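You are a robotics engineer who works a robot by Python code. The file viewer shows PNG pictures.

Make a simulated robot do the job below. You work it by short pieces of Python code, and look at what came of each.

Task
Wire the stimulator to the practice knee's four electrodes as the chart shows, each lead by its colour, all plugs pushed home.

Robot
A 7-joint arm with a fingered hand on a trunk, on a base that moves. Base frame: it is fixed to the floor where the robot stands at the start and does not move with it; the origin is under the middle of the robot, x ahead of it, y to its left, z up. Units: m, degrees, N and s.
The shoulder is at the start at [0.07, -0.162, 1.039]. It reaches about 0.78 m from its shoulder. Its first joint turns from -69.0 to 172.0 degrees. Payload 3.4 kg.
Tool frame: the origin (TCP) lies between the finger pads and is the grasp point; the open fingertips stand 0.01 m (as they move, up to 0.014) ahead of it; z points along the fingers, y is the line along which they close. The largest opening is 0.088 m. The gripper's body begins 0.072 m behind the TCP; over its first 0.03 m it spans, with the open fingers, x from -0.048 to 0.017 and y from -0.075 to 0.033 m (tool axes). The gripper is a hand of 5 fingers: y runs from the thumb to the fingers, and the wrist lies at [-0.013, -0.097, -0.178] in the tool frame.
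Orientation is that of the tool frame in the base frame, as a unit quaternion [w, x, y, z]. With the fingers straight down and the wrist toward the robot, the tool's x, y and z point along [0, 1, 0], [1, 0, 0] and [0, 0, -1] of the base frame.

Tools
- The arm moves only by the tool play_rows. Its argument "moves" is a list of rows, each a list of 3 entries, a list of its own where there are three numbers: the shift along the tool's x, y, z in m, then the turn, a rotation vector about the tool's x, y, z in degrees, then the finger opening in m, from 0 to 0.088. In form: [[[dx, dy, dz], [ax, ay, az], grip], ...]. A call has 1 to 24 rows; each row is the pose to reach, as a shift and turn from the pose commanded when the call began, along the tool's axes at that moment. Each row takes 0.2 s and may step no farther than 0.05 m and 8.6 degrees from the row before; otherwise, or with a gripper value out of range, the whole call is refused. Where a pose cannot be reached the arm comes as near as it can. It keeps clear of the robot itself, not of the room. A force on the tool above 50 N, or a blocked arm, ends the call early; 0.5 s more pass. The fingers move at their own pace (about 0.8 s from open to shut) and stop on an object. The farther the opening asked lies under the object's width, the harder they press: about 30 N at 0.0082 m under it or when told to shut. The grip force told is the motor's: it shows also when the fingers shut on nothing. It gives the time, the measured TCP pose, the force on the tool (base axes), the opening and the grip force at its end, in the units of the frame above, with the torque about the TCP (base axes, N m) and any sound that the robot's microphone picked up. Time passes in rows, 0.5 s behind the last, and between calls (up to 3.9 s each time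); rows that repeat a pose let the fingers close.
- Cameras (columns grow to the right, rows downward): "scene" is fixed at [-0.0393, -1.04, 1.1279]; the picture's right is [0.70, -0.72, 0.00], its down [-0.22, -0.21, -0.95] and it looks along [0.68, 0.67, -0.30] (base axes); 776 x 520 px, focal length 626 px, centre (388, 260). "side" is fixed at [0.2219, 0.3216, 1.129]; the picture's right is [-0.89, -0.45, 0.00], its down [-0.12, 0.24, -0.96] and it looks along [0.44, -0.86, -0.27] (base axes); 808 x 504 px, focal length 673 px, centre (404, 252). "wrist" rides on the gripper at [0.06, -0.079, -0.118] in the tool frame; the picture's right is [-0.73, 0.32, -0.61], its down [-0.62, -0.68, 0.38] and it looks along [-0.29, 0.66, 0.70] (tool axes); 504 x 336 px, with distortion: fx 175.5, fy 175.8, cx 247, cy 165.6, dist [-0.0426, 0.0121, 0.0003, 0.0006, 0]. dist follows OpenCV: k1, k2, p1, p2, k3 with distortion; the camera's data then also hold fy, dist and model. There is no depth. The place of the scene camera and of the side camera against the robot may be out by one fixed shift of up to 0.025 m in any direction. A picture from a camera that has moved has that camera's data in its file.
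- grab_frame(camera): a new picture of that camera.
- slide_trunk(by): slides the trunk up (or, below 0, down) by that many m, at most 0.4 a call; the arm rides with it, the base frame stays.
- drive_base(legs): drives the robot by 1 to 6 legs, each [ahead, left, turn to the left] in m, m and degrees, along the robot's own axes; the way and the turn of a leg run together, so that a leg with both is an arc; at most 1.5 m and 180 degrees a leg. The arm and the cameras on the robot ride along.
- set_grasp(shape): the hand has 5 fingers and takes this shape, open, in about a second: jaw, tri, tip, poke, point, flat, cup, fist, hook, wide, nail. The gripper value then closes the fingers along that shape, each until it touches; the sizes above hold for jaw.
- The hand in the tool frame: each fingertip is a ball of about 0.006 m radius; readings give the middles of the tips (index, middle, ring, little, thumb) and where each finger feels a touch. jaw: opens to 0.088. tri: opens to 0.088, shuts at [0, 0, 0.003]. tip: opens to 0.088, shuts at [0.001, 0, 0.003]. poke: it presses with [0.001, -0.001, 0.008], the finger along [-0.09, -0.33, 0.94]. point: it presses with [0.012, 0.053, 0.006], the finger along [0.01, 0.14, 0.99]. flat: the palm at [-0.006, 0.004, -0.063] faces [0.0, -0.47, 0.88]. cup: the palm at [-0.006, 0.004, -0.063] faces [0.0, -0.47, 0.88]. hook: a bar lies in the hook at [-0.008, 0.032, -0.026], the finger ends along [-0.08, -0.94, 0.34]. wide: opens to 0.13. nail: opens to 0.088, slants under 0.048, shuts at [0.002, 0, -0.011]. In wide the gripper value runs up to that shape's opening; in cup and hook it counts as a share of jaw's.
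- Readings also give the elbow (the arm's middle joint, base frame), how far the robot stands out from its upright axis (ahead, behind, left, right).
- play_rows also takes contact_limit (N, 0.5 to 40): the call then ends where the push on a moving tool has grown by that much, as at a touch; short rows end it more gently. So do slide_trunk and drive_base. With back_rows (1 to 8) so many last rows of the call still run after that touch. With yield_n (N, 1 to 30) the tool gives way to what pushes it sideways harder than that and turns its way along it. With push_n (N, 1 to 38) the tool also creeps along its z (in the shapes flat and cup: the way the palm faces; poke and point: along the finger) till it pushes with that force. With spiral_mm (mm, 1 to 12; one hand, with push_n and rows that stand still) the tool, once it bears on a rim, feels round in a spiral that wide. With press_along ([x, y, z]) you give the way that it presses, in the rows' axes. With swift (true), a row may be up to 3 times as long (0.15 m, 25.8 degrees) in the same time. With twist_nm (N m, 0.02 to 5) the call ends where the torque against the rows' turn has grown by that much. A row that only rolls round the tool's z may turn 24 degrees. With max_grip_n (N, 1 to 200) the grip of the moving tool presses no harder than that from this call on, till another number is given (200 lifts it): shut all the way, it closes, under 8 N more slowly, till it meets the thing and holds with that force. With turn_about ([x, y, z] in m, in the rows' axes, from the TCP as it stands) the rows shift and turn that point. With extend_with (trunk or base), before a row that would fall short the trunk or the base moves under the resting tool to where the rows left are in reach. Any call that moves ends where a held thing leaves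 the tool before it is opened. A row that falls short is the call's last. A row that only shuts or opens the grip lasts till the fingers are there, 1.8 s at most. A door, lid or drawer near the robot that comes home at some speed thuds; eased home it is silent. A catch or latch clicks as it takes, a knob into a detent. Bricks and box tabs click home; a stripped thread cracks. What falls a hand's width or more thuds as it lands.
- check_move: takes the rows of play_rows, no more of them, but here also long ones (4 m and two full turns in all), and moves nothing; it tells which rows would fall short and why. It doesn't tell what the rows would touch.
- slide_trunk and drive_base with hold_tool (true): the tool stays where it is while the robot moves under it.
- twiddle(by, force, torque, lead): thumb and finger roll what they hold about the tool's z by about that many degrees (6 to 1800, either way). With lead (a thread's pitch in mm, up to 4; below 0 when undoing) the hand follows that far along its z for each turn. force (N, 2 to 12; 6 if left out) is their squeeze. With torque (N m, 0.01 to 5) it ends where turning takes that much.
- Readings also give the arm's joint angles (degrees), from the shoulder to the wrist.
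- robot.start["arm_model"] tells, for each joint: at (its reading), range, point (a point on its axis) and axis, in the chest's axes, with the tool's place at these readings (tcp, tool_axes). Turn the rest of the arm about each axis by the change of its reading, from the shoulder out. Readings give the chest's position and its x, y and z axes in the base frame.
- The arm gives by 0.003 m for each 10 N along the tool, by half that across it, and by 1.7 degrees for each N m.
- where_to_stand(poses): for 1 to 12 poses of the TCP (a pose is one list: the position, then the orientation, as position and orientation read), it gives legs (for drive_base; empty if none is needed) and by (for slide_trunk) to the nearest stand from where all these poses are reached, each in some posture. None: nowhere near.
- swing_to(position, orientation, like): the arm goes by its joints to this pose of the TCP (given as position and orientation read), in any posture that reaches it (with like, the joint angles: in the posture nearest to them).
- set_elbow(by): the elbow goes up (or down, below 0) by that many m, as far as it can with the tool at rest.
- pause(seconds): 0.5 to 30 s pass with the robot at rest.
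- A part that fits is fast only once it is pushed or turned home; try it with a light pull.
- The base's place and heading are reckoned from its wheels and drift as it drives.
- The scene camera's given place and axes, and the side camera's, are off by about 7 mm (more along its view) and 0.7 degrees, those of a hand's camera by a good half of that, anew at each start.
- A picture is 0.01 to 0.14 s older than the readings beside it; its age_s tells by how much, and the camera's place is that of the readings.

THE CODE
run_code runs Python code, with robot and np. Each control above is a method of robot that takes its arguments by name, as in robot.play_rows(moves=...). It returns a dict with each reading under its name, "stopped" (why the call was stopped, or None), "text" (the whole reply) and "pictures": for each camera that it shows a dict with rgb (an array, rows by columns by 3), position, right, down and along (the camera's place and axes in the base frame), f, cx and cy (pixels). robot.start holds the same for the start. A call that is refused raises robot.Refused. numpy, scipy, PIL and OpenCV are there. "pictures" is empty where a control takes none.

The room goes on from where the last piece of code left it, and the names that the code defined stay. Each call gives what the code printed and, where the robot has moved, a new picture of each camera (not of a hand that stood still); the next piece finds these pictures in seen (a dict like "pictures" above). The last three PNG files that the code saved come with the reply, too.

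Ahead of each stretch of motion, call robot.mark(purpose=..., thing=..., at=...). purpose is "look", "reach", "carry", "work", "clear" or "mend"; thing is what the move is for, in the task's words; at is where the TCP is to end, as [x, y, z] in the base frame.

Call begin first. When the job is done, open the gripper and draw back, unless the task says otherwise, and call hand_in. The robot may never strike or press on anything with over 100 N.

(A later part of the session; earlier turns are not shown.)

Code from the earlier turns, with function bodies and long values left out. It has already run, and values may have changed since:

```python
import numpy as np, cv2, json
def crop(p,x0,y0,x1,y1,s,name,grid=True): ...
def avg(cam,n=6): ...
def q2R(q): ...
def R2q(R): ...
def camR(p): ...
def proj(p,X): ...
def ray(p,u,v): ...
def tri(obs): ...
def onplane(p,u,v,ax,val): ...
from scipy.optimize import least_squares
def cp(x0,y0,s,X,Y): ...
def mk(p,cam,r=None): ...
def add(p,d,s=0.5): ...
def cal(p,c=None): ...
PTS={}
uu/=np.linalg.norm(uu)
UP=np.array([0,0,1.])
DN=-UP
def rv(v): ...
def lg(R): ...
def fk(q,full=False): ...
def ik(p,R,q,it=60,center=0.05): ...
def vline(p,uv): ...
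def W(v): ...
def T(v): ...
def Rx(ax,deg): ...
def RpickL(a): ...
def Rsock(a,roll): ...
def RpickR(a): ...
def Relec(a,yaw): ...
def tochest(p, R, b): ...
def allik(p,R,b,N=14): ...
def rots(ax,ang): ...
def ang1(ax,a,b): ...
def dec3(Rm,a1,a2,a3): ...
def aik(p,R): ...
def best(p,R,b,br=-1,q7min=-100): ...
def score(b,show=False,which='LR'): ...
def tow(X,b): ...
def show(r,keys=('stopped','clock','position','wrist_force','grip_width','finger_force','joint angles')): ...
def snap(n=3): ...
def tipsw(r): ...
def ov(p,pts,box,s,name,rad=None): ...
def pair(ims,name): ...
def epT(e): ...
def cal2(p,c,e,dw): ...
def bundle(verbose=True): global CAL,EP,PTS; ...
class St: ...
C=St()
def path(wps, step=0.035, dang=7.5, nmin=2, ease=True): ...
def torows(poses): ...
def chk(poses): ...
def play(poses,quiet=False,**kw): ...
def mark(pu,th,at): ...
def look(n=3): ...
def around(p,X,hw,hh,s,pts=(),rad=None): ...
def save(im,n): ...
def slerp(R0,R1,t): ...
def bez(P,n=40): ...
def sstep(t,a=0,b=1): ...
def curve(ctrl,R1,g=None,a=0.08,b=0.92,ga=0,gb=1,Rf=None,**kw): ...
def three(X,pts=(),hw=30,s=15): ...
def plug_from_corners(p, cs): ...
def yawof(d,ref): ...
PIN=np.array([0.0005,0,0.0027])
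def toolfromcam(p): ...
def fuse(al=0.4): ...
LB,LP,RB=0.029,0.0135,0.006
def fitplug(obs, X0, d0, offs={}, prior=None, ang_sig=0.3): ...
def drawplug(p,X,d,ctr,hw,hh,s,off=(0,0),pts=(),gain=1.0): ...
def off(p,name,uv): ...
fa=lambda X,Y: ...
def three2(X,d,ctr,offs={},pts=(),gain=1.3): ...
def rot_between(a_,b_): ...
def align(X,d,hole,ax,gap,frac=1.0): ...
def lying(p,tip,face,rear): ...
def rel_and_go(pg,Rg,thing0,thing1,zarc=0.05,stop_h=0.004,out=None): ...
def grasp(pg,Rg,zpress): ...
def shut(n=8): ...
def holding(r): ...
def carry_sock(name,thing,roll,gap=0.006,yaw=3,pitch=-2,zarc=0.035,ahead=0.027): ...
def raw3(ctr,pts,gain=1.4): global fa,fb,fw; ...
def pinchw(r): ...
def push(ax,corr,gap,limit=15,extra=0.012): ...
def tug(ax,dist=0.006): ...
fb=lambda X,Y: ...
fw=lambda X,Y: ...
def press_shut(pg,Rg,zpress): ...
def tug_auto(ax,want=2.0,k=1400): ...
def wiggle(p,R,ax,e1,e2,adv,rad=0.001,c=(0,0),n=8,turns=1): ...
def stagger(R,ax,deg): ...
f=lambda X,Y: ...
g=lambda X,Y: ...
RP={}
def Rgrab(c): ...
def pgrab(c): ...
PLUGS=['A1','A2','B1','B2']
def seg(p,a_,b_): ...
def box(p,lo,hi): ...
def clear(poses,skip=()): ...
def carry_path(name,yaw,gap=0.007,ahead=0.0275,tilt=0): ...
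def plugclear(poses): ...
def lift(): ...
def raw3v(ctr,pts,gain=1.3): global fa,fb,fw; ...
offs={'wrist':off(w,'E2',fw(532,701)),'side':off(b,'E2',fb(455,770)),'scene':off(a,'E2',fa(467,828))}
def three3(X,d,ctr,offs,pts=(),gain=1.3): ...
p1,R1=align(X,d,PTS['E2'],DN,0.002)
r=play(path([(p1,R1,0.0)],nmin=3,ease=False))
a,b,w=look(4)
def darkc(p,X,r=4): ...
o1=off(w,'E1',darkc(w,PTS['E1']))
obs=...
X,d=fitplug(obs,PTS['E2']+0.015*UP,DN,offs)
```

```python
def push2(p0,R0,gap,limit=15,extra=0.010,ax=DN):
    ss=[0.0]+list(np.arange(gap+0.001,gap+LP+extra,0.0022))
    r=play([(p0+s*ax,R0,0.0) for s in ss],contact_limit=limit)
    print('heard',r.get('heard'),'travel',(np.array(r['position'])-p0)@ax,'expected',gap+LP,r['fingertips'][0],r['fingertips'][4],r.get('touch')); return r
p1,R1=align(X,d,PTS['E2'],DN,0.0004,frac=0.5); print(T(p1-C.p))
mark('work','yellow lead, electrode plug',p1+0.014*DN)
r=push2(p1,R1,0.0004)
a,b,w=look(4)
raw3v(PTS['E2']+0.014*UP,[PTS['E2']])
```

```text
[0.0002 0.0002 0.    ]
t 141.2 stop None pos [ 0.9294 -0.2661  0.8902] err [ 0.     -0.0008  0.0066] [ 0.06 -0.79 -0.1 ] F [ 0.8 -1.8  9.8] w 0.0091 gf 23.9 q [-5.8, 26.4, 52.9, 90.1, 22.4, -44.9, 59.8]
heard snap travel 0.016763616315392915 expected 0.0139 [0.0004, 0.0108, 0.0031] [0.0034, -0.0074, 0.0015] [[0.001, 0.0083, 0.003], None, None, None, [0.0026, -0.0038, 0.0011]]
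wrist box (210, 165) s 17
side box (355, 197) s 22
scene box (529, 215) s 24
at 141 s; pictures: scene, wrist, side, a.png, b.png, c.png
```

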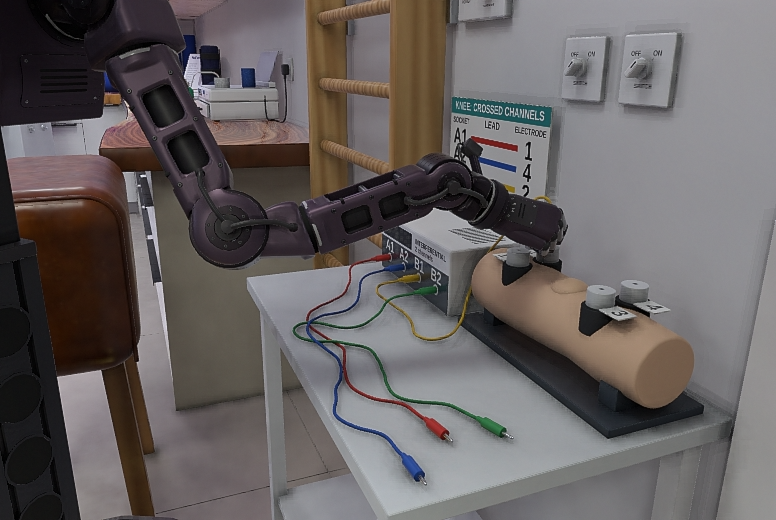

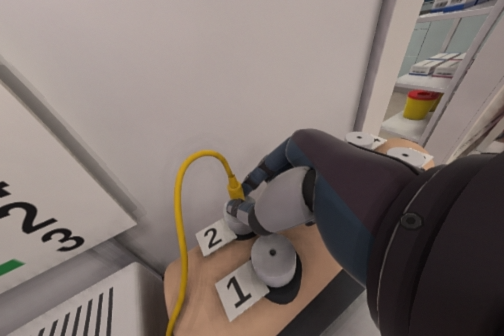

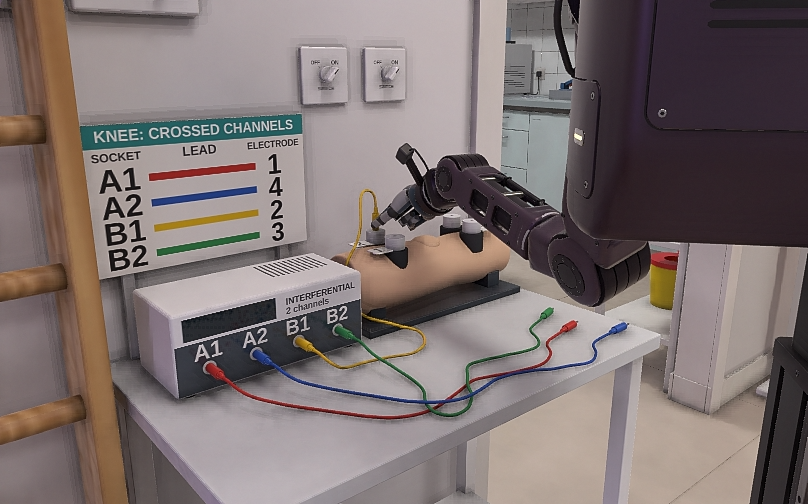

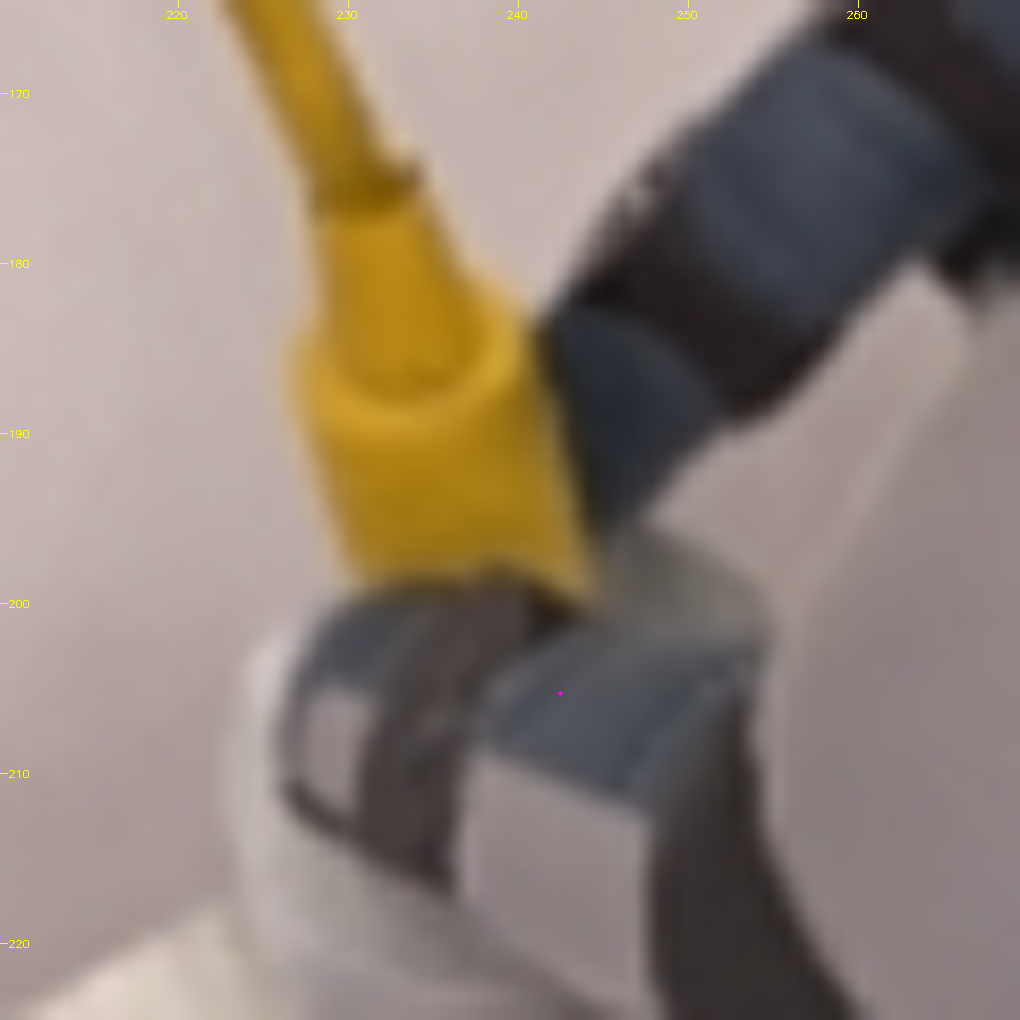

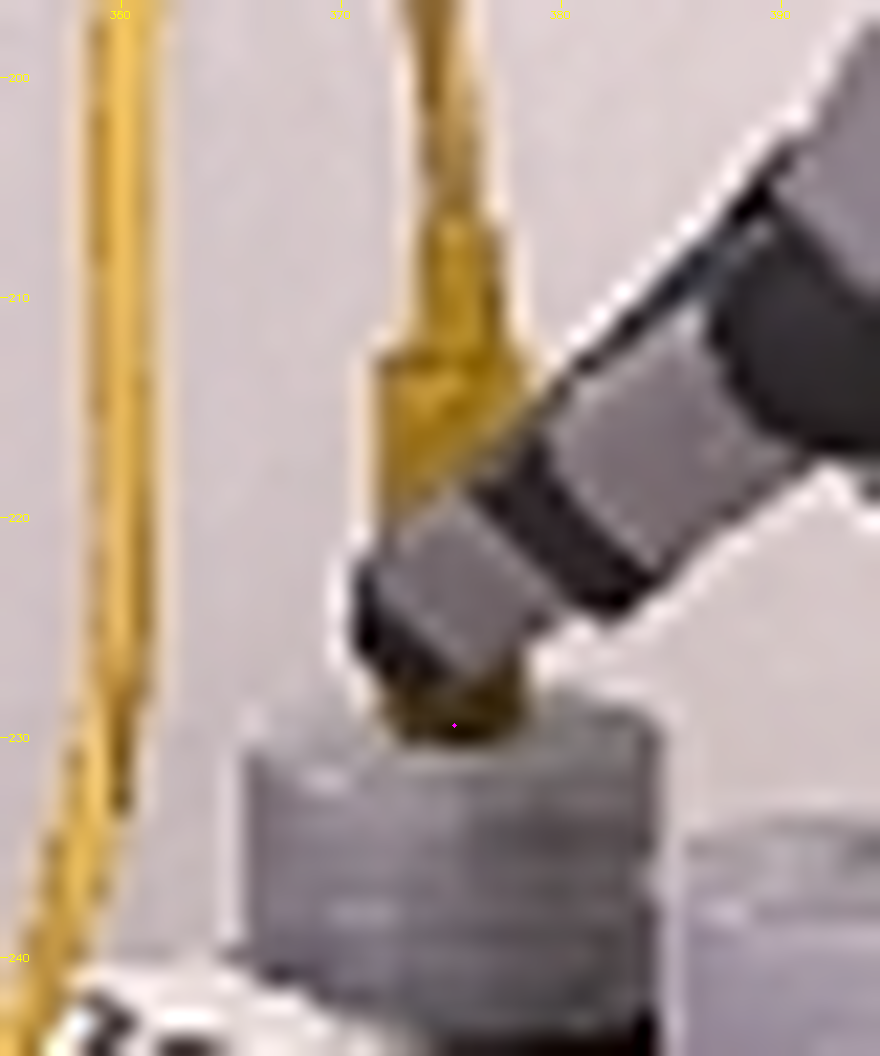

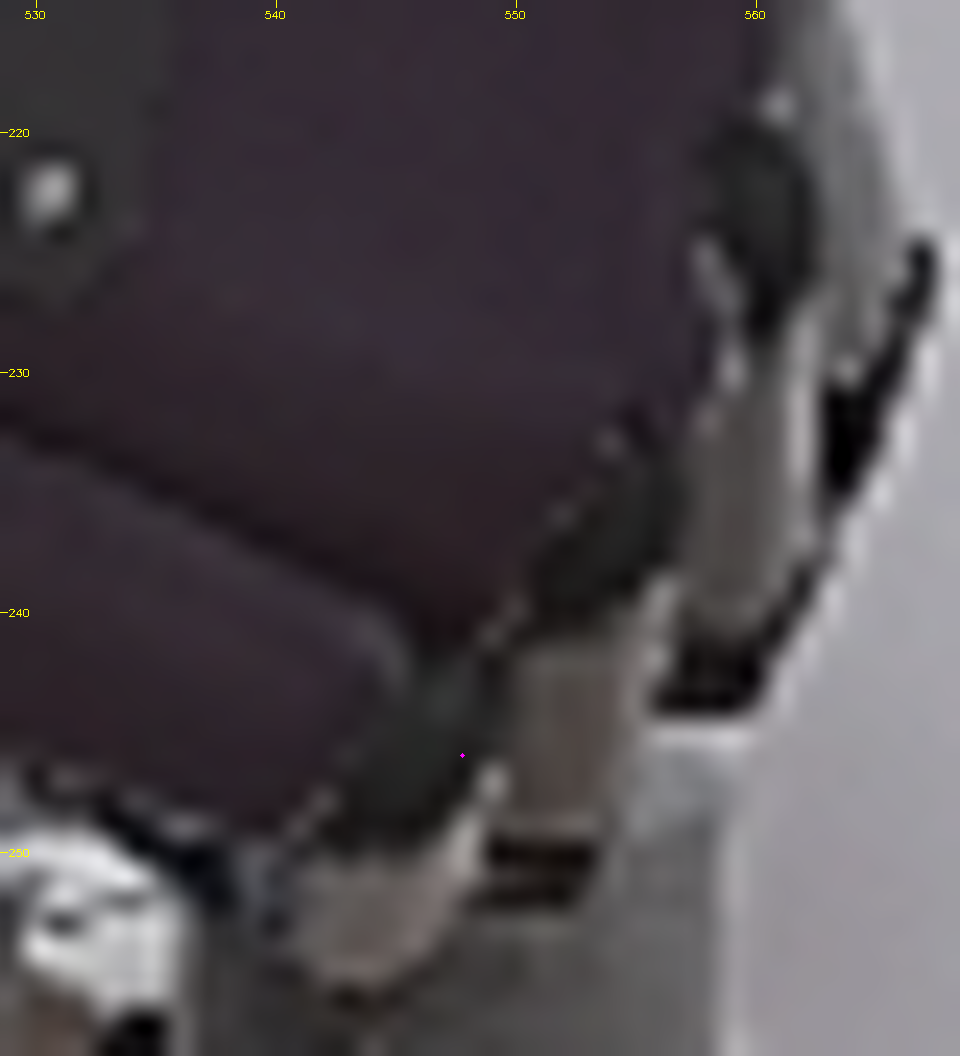

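```python
def push2(p0,R0,gap,limit=15,extra=0.010,ax=DN):
    ss=[0.0]+list(np.arange(gap+0.001,gap+LP+extra,0.0022))
    r=play([(p0+s*ax,R0,0.0) for s in ss],contact_limit=limit)
    if not r['stopped']: C.p,C.R=p0+ss[-1]*ax,R0.copy()
    print('heard',r.get('heard'),'travel',(np.array(r['position'])-p0)@ax,'expected',gap+LP,r['fingertips'][0],r['fingertips'][4],r.get('touch')); return r
ss=np.arange(0.0014,0.0004+LP+0.010,0.0022); C.p,C.R=p1+ss[-1]*DN,R1.copy(); print(T(C.p))
mark('work','yellow lead, electrode plug',C.p+0.009*UP)
r=tug_auto(DN,2.5)
a,b,w=look(4)
raw3v(PTS['E2']+0.014*UP,[PTS['E2']])
crop(a,390,400,530,500,8,'c.png');
```

```text
[ 0.9294 -0.2652  0.8836]
t 142.4 stop None pos [ 0.929  -0.2664  0.8924] err [-0.0003 -0.0012  0.0001] [ 0.17  0.   -0.12] F [-0.4  2.  -0.2] w 0.0096 gf 23.3 q [-5.7, 26.6, 53.0, 91.1, 22.2, -46.8, 60.2]
pull 0.2 moved -0.008836383684607041 None
wrist box (209, 168) s 17
side box (355, 197) s 22
scene box (529, 215) s 24
at 142 s; pictures: scene, wrist, side, a.png, b.png, c.png
```

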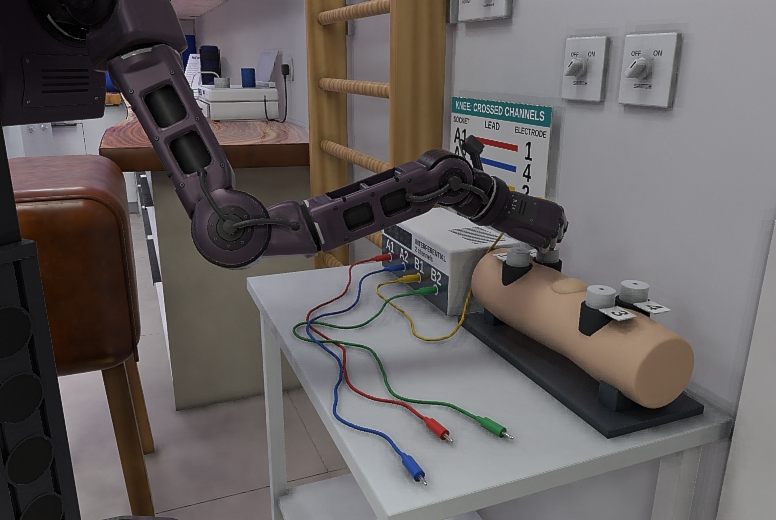

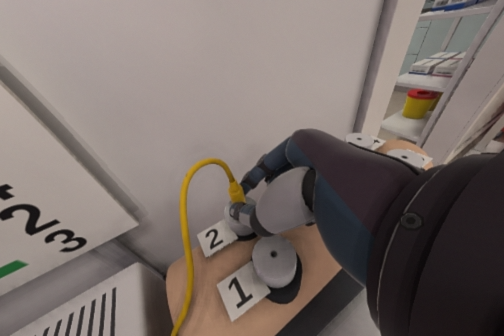

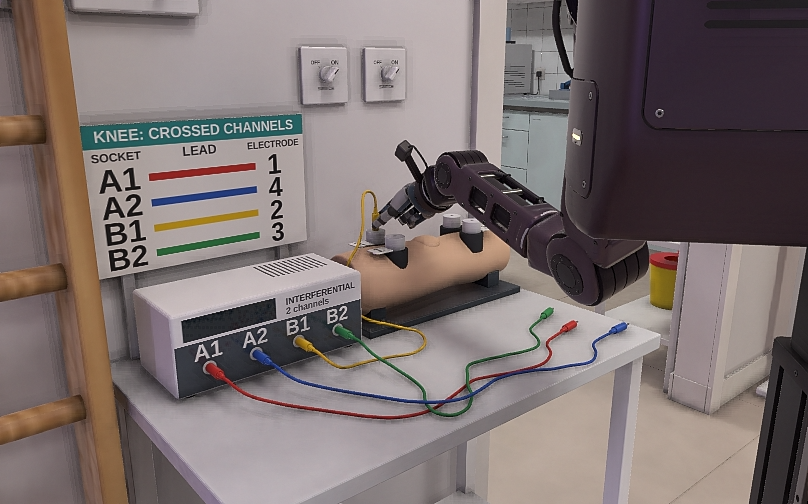

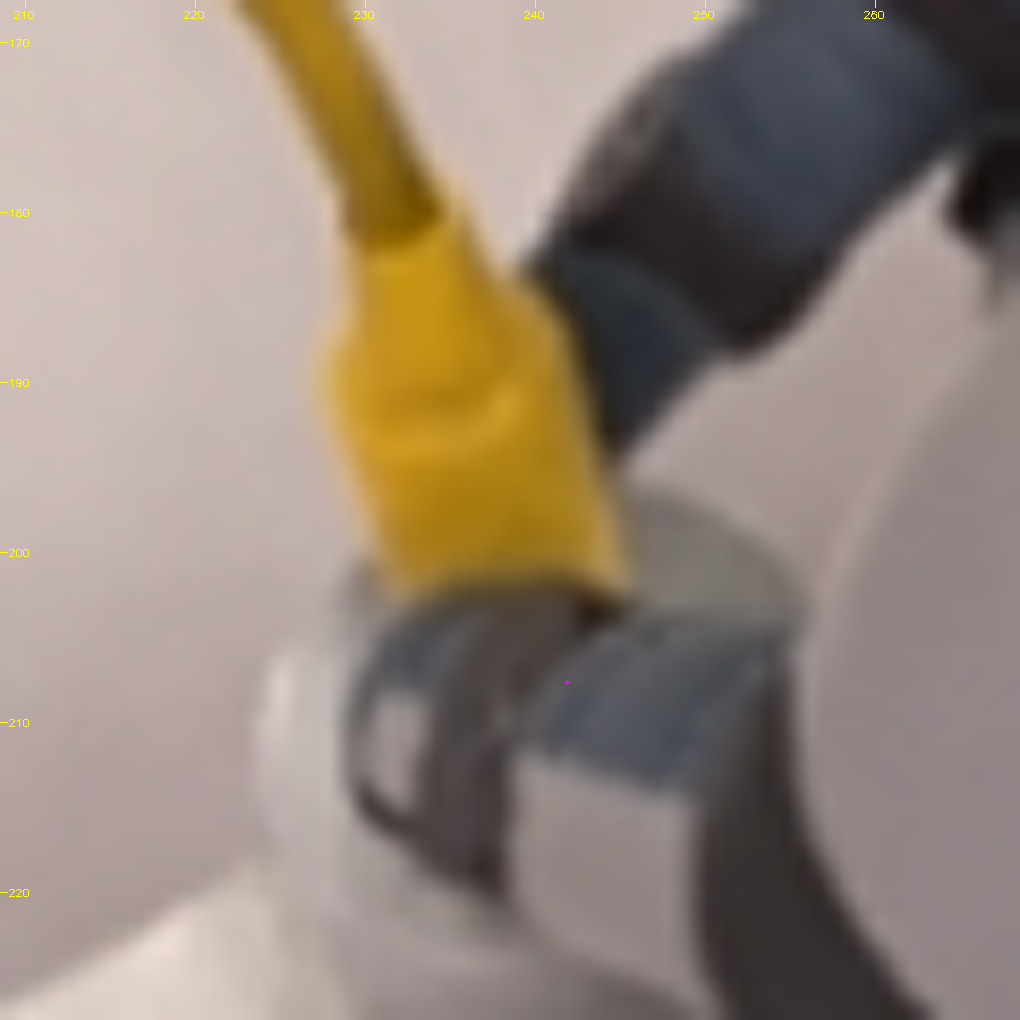

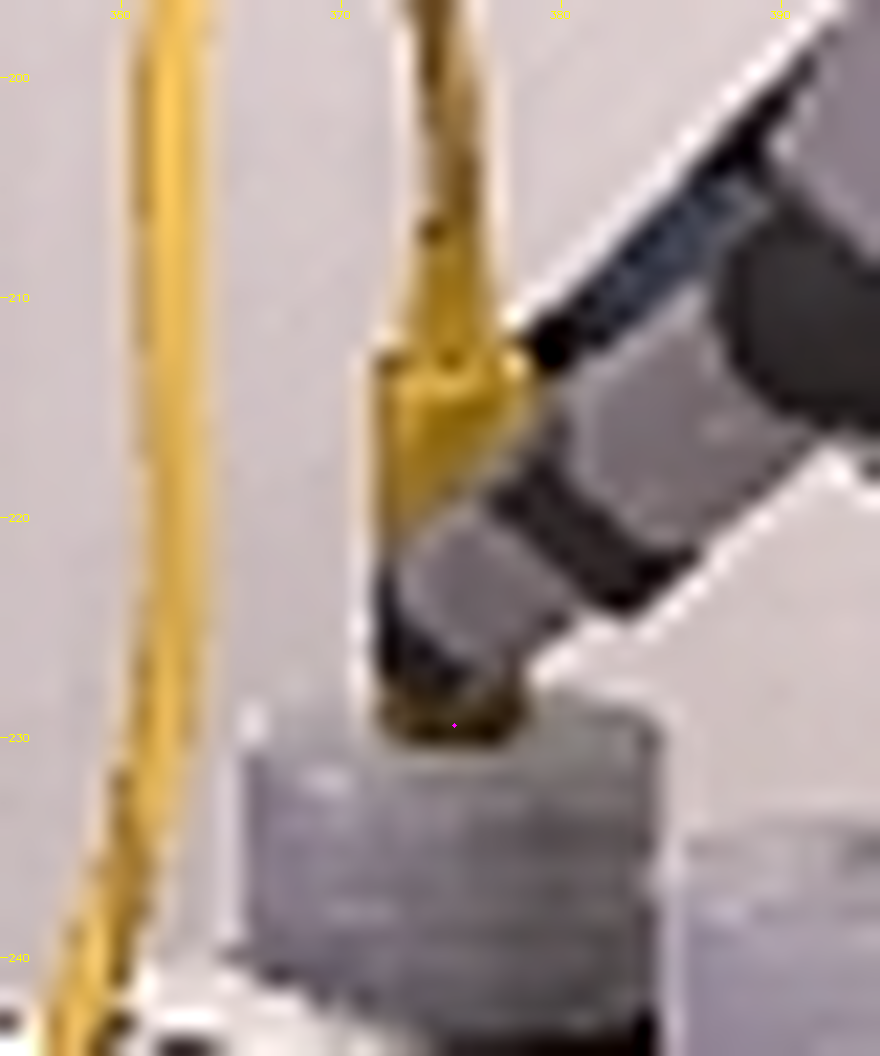

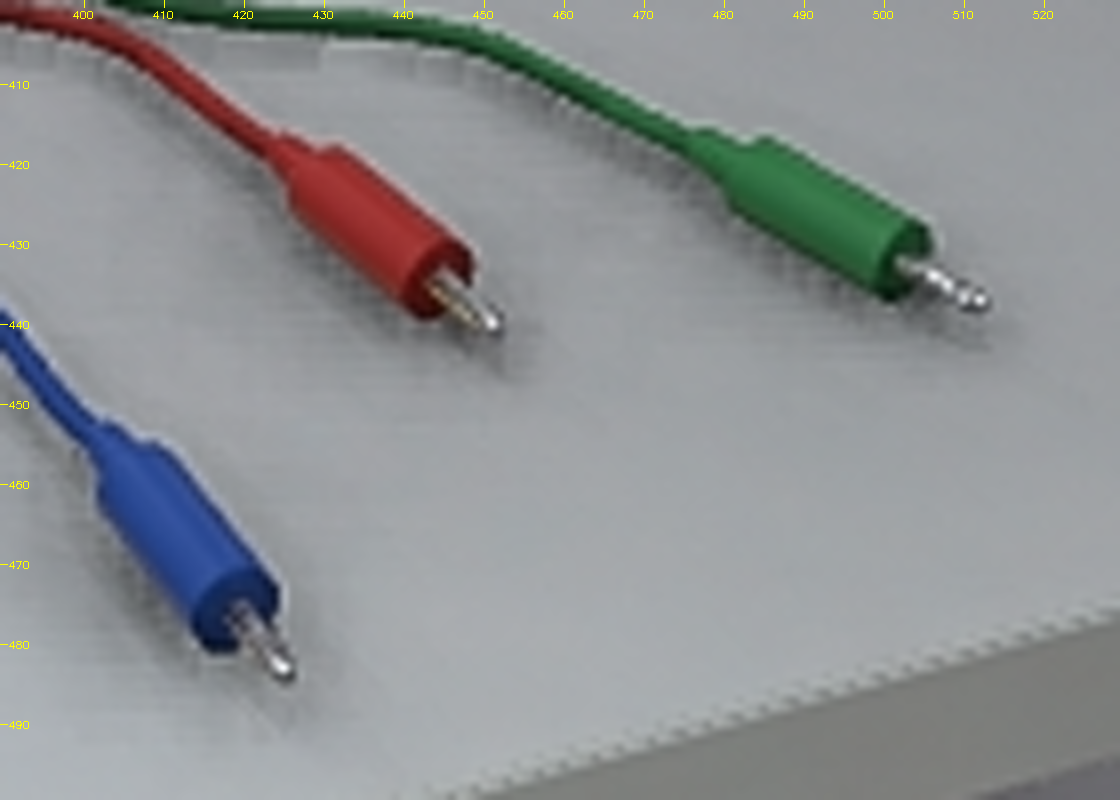

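```python
mark('work','yellow lead, electrode plug',C.p+0.003*UP)
r=tug(DN,0.003)
f=lambda X,Y:cp(390,400,8,X,Y)
print('r');RP['r']=lying(a,f(499,328),f(438,281),f(318,176))
print('g');RP['g']=lying(a,f(987,303),f(903,261),f(750,172))
print('b');RP['b']=lying(a,f(290,676),f(235,611),f(134,477))
for c in 'rgb': print(c,yawof(RP[c][1],-uu))
a,b,w=look(3)
crop(b,395,355,525,425,9,'a.png'); crop(a,285,285,405,375,9,'b.png')
save(drawplug(b,None,None,PTS['E2']+0.014*UP,20,24,22,pts=[PTS['E2']],gain=1.3),'c.png')
```

```text
t 143.7 stop None pos [ 0.9307 -0.2637  0.8951] err [ 0.0013  0.0015 -0.0002] [ 0.13 -0.02 -0.02] F [-0.2  3.1 -6.1] w 0.0084 gf 23.7 q [-5.6, 26.8, 53.1, 91.5, 22.1, -47.3, 60.3]
pull 6.1 moved -0.002750669398892791 None
r
centre [ 0.6717 -0.4423  0.7457] dir [ 0.1431 -0.9897  0.    ] len 0.029494258716005726 0.013039822256825163
g
centre [ 0.7305 -0.4626  0.7457] dir [ 0.3096 -0.9509  0.    ] len 0.0280883881621092 0.013718527051004629
b
centre [ 0.6178 -0.4962  0.7457] dir [ 0.0293 -0.9996  0.    ] len 0.029093181150115808 0.013576580236752504
r 8.224447476711225
g 18.036902934442782
b 1.68033842829886
side box (355, 197) s 22
at 144 s; pictures: scene, wrist, side, a.png, b.png, c.png
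```

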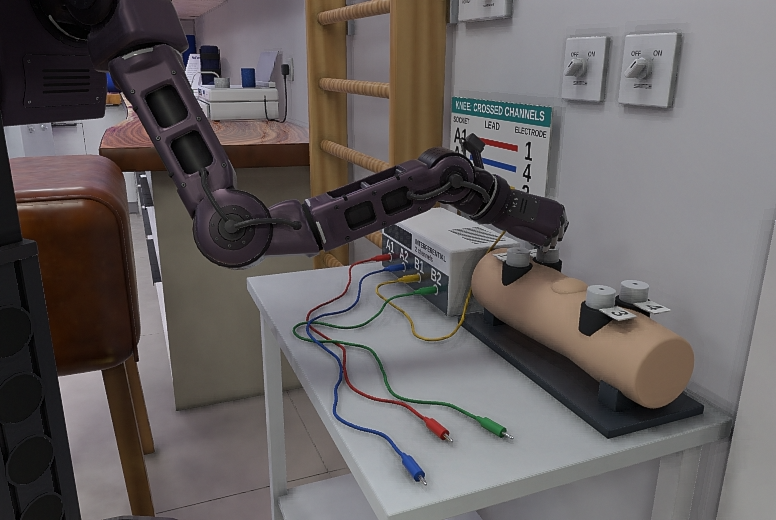

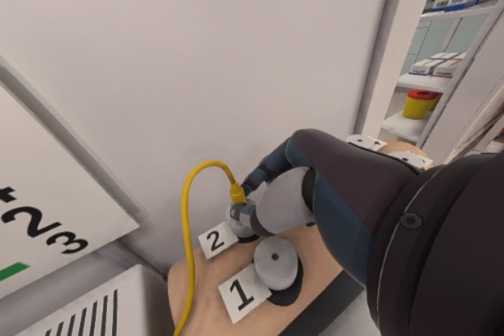

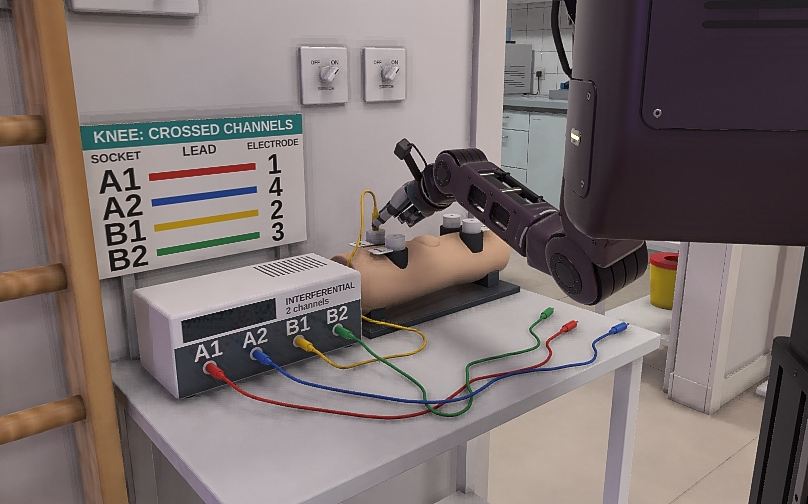

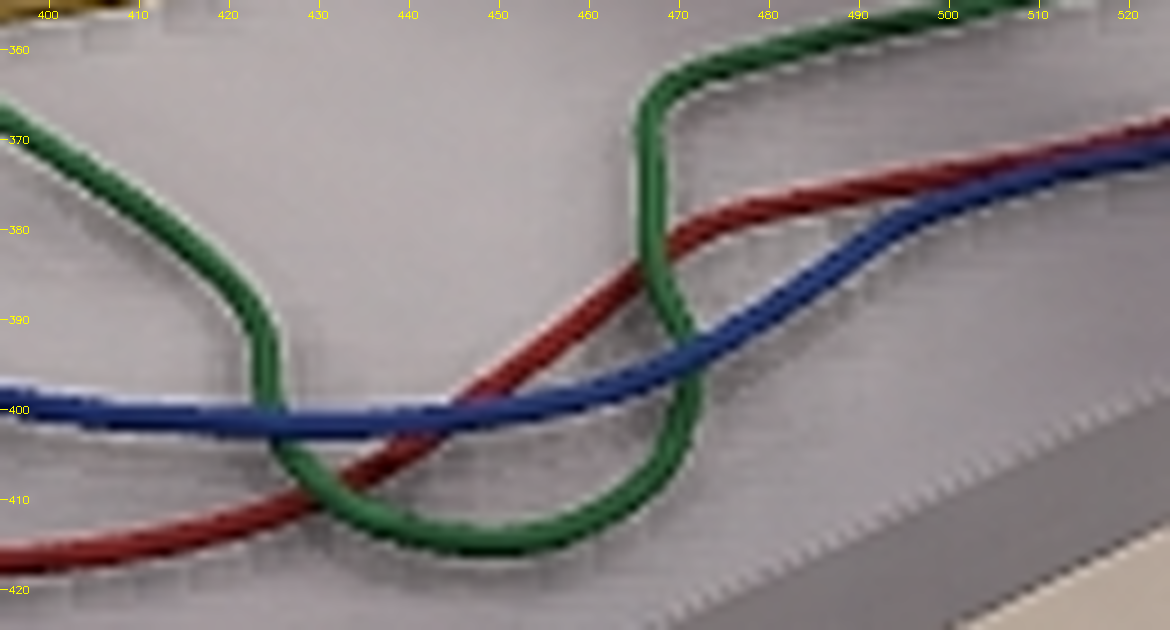

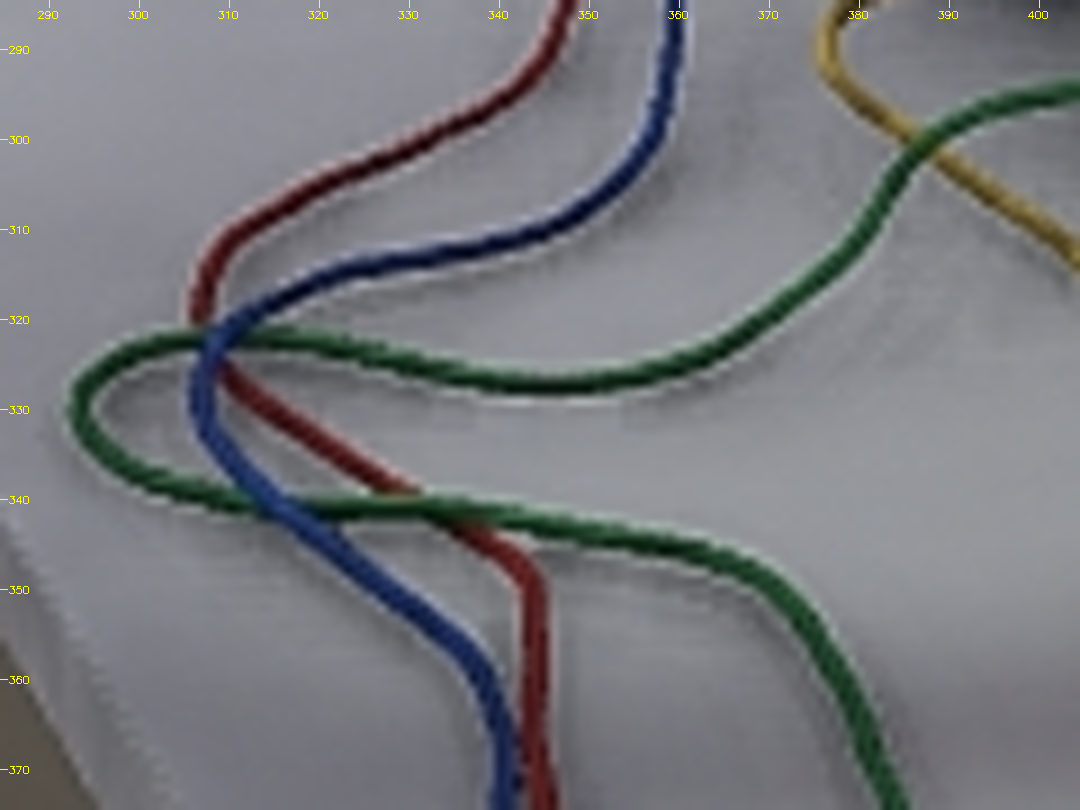

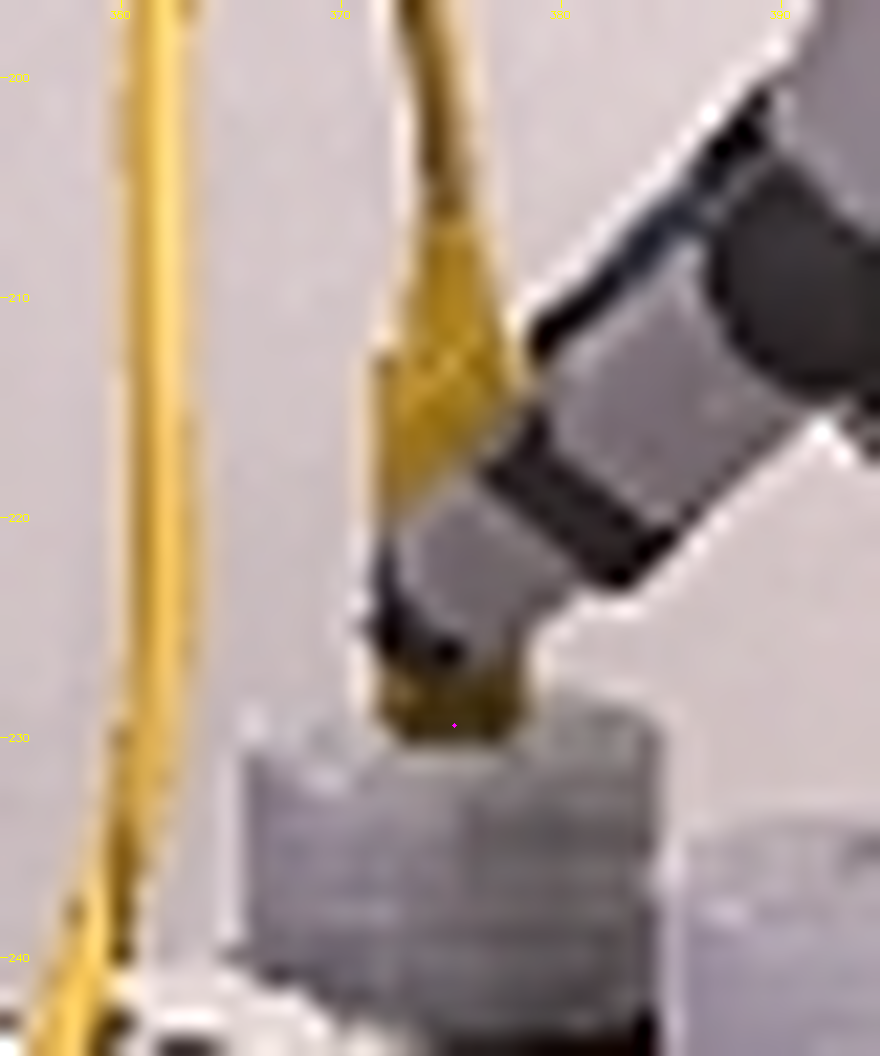

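```python
PLUGS.append('E2')
def go_next(c,thing0,thing1,dry=False,stop_h=0.004,via=None):
    Rg=Rgrab(c); pg=pgrab(c)
    R0=C.R.copy(); p0=C.p.copy(); out=-R0[:,2]
    s1=[(p0+0.008*out,R0,0.031),(p0+0.022*out,R0,0.031)]
    Cp,Cg=C.p,C.g; C.p=s1[-1][0]; C.g=0.031
    s2=curve([C.p+0.09*out]+([] if via is None else [via])+[pg+0.15*UP,pg+0.04*UP,pg+stop_h*UP],Rg,g=0.031,a=0.08,b=0.8)
    C.p,C.g=Cp,Cg
    clear(s1[1:]+s2); t=robot.check_move(moves=torows((s1+s2)[:24]))['text'].split('\n')[0]; print(len(s1+s2),t)
    if dry:
        for p,R,g in s1+s2: print(T(p).round(3),end=' ')
        return
    assert t.startswith('every row')
    mark('clear',thing0,p0+0.022*out)
    play([(p0,R0,0.031)],quiet=True)
    mark('reach',thing1,pg)
    return play(s1+s2)
go_next('b','','',dry=True)
```

```text
{'table': (0.0048, 18, 1), 'E1': (0.0225, 0, 1), 'E2': (0.0259, 0, 1), 'pE2': (0.0123, 0, 0)}
20 every row is in reach
[ 0.924 -0.269  0.9  ] [ 0.916 -0.276  0.909] [ 0.903 -0.285  0.919] [ 0.88  -0.303  0.926] [ 0.858 -0.319  0.928] [ 0.834 -0.337  0.928] [ 0.808 -0.355  0.924] [ 0.783 -0.374  0.919] [ 0.758 -0.392  0.911] [ 0.734 -0.41   0.901] [ 0.712 -0.426  0.89 ] [ 0.692 -0.441  0.877] [ 0.674 -0.454  0.864] [ 0.659 -0.465  0.849] [ 0.646 -0.475  0.835] [ 0.636 -0.482  0.82 ] [ 0.628 -0.487  0.806] [ 0.621 -0.492  0.787] [ 0.618 -0.495  0.764] [ 0.618 -0.495  0.754]
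at 144 s; pictures: scene, wrist, side
```

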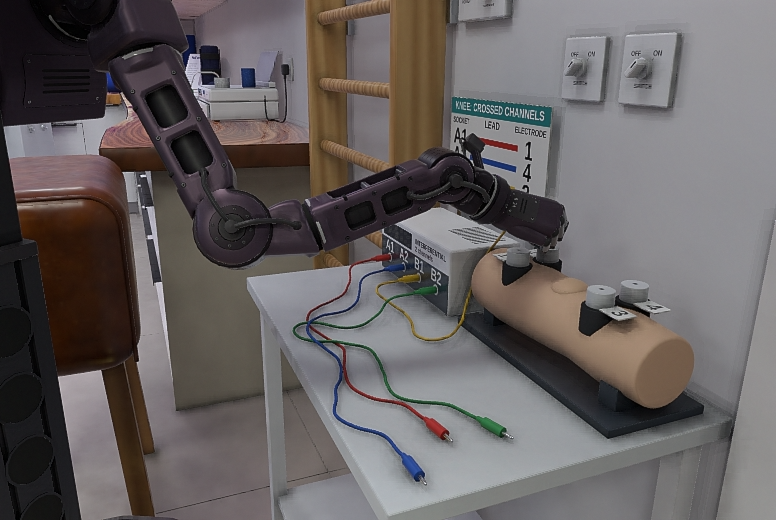

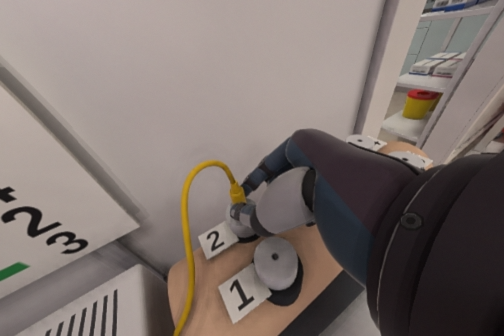

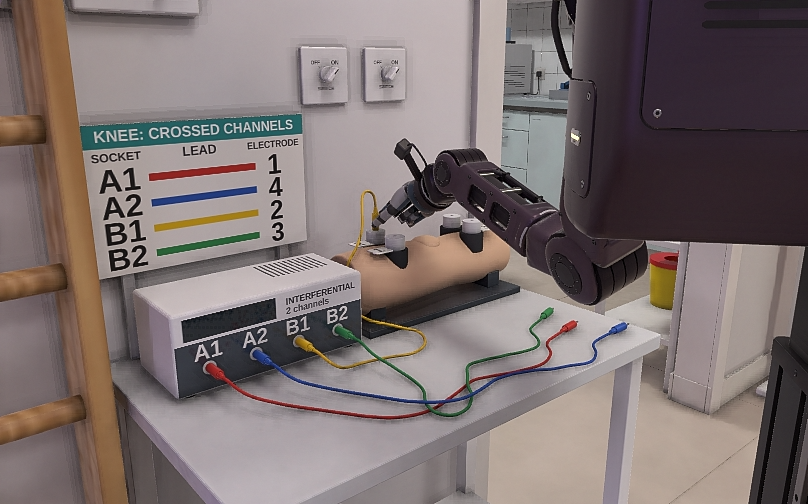

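```python
r=go_next('b','yellow lead, electrode plug','blue lead, electrode plug')
print(r['fingertips'][0],r['fingertips'][4],r.get('touch'),r.get('heard'))
a,b,w=look(3)
pc=C.p+C.R@PIN; tw=tipsw(r); print([T(t) for t in tw])
raw3v(RP['b'][0],[RP['b'][0],tw[0],tw[4]],gain=1.2)
```

```text
{'table': (0.0048, 18, 1), 'E1': (0.0225, 0, 1), 'E2': (0.0259, 0, 1), 'pE2': (0.0123, 0, 0)}
20 every row is in reach
t 150.3 stop None pos [ 0.6173 -0.4934  0.7514] err [-0.0005  0.0018 -0.0026] [ 0.23 -0.25 -0.07] F [-0.8 -0.8  0. ] w 0.0318 gf 0.1 q [-47.0, 7.4, 55.7, 95.5, -1.4, -29.9, -1.5]
[0.001, 0.0226, 0.0029] [0.0, -0.0211, 0.0021] None None
[array([ 0.6399, -0.494 ,  0.7487]), array([ 0.6137, -0.4707,  0.7855]), array([ 0.6105, -0.4774,  0.8003]), array([ 0.6094, -0.4808,  0.8097]), array([ 0.5962, -0.4954,  0.7498])]
wrist box (205, 171) s 17
side box (598, 304) s 22
scene box (393, 445) s 24
at 150 s; pictures: scene, wrist, side, a.png, b.png, c.png
```

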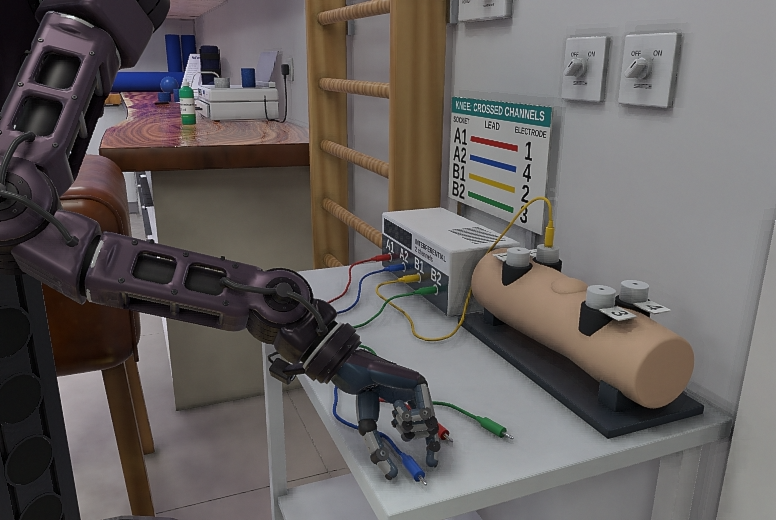

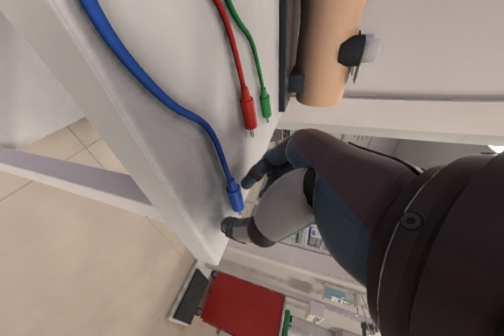

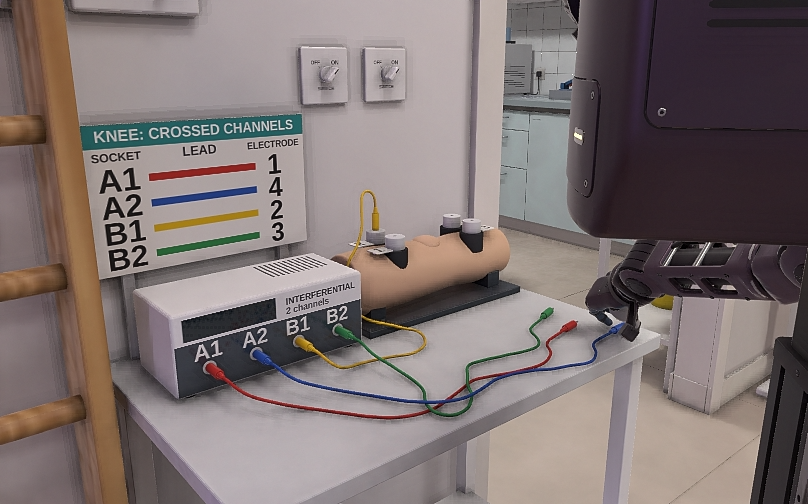

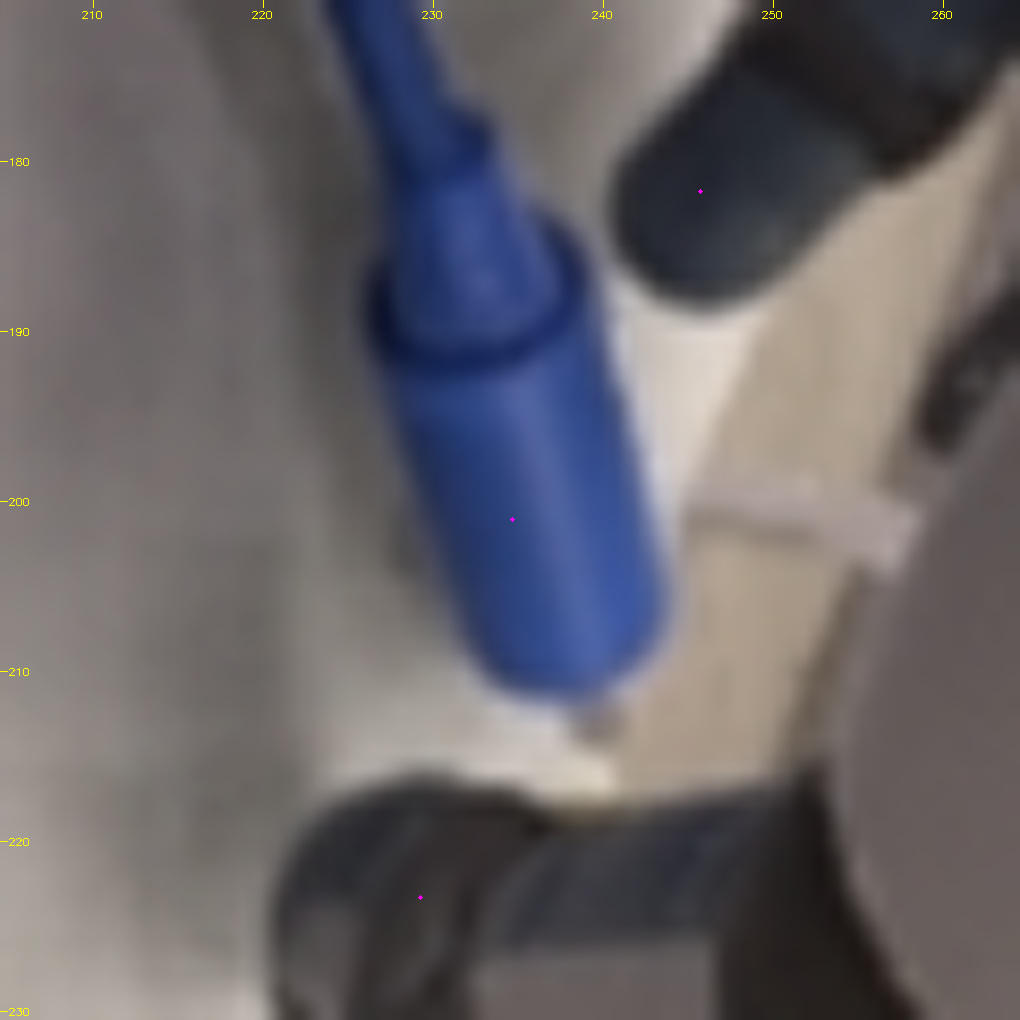

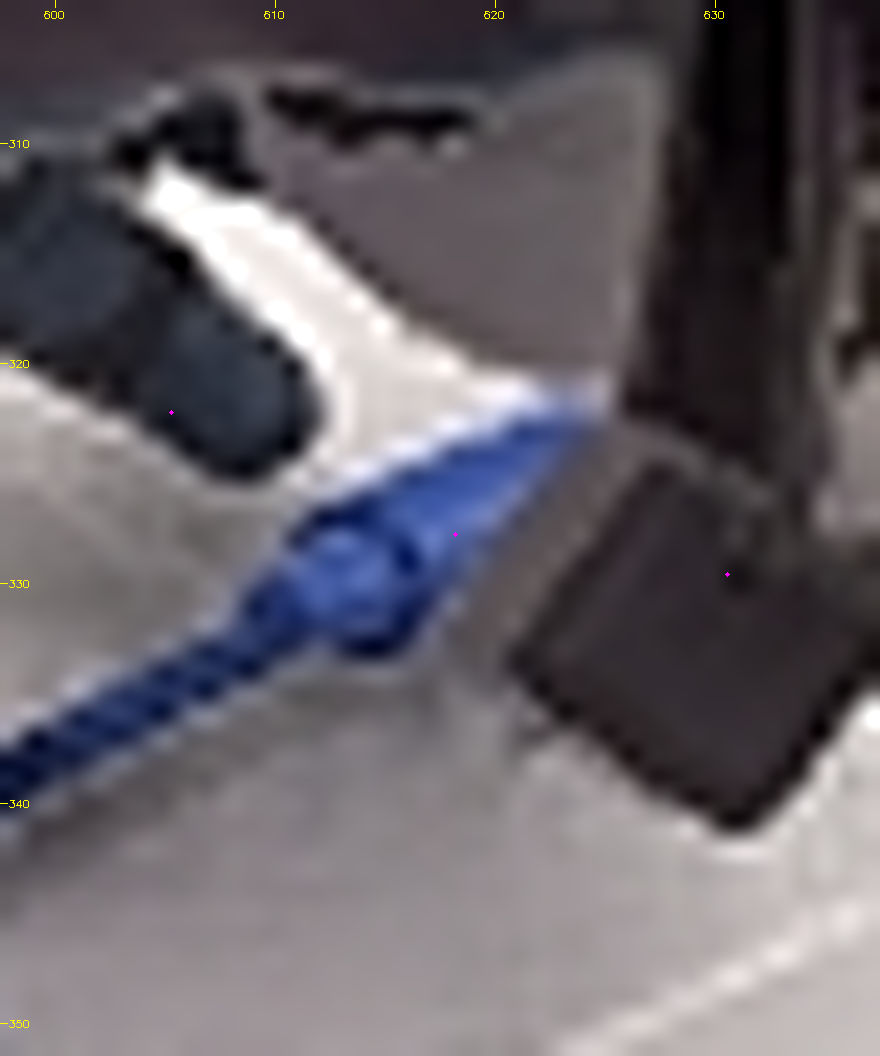

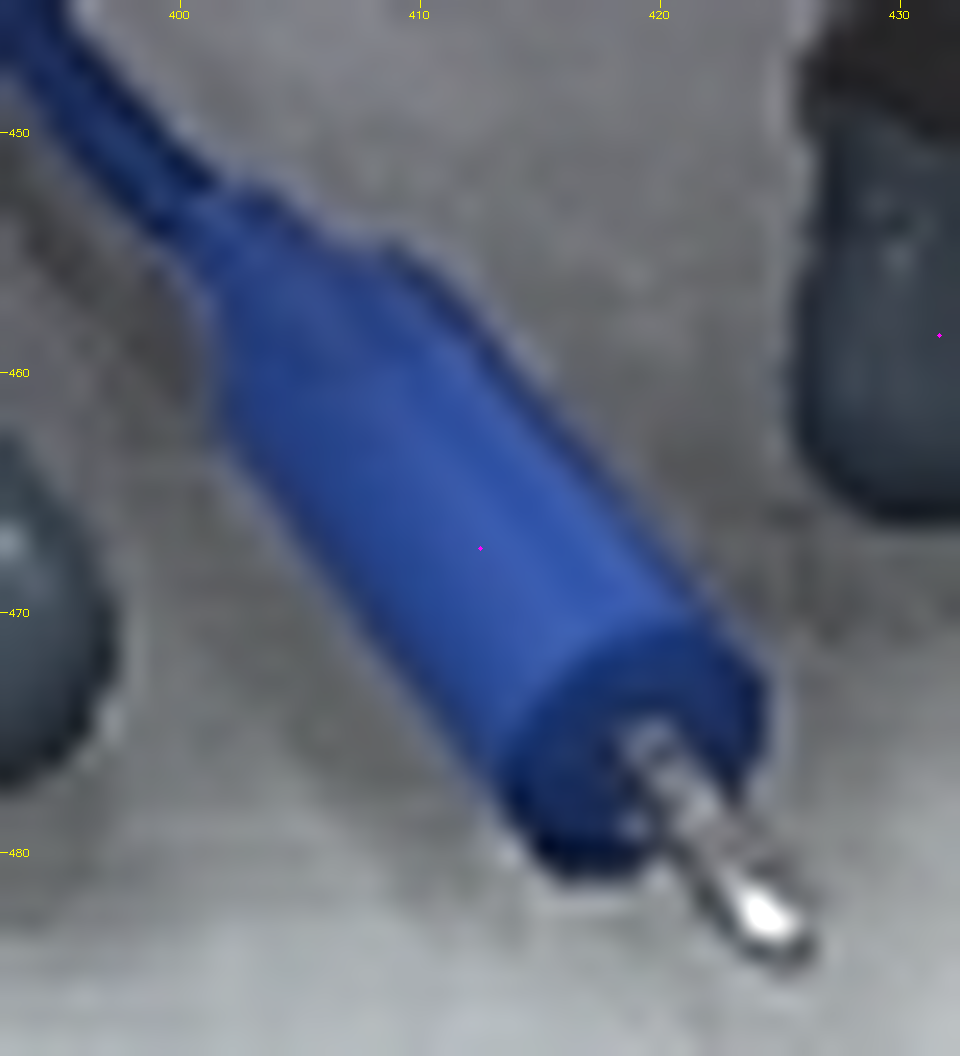

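```python
def tri2(obs,X0):
    s=least_squares(lambda x:np.concatenate([proj(cal(p),X0+x)[0]-np.array(uv) for p,uv in obs]),np.zeros(3),x_scale=0.001); return X0+s.x,s.fun.round(1)
I,res=tri2([(a,fa(928,392)),(b,fb(236,405))],tw[0]); print(T(I),res,'cmd',T(C.p+C.R@np.array(r['fingertips'][0])))
X,d=fitplug([(w,-LB,fw(476,300),0.5),(w,0,fw(570,622),0.6),(w,'edge',fw(430,520),0.5),(w,'edge',fw(640,450),0.5)],RP['b'][0]+0.0145*RP['b'][1],RP['b'][1],ang_sig=0.03)
Rm=q2R(r['orientation']); pm=np.array(r['position'])
print('plug centre in tool',Rm.T@(X-0.0145*d-pm),T(X-0.0145*d),T(d))
crop(a,370,440,450,495,13,'a.png');
```

```text
[ 0.6373 -0.4979  0.7491] [-0.   0.1 -0.1 -0.1] cmd [ 0.6404 -0.4958  0.7512]
res [ 0.3 -0.1  0.2 -0.1 -0.4  0.1] sig [0.0011 0.0057 0.0021 0.0246 0.0205]
plug centre in tool [0.0007 0.0055 0.0094] [ 0.6229 -0.4991  0.7441] [ 0.0318 -0.9995  0.0062]
at 150 s; pictures: a.png
```

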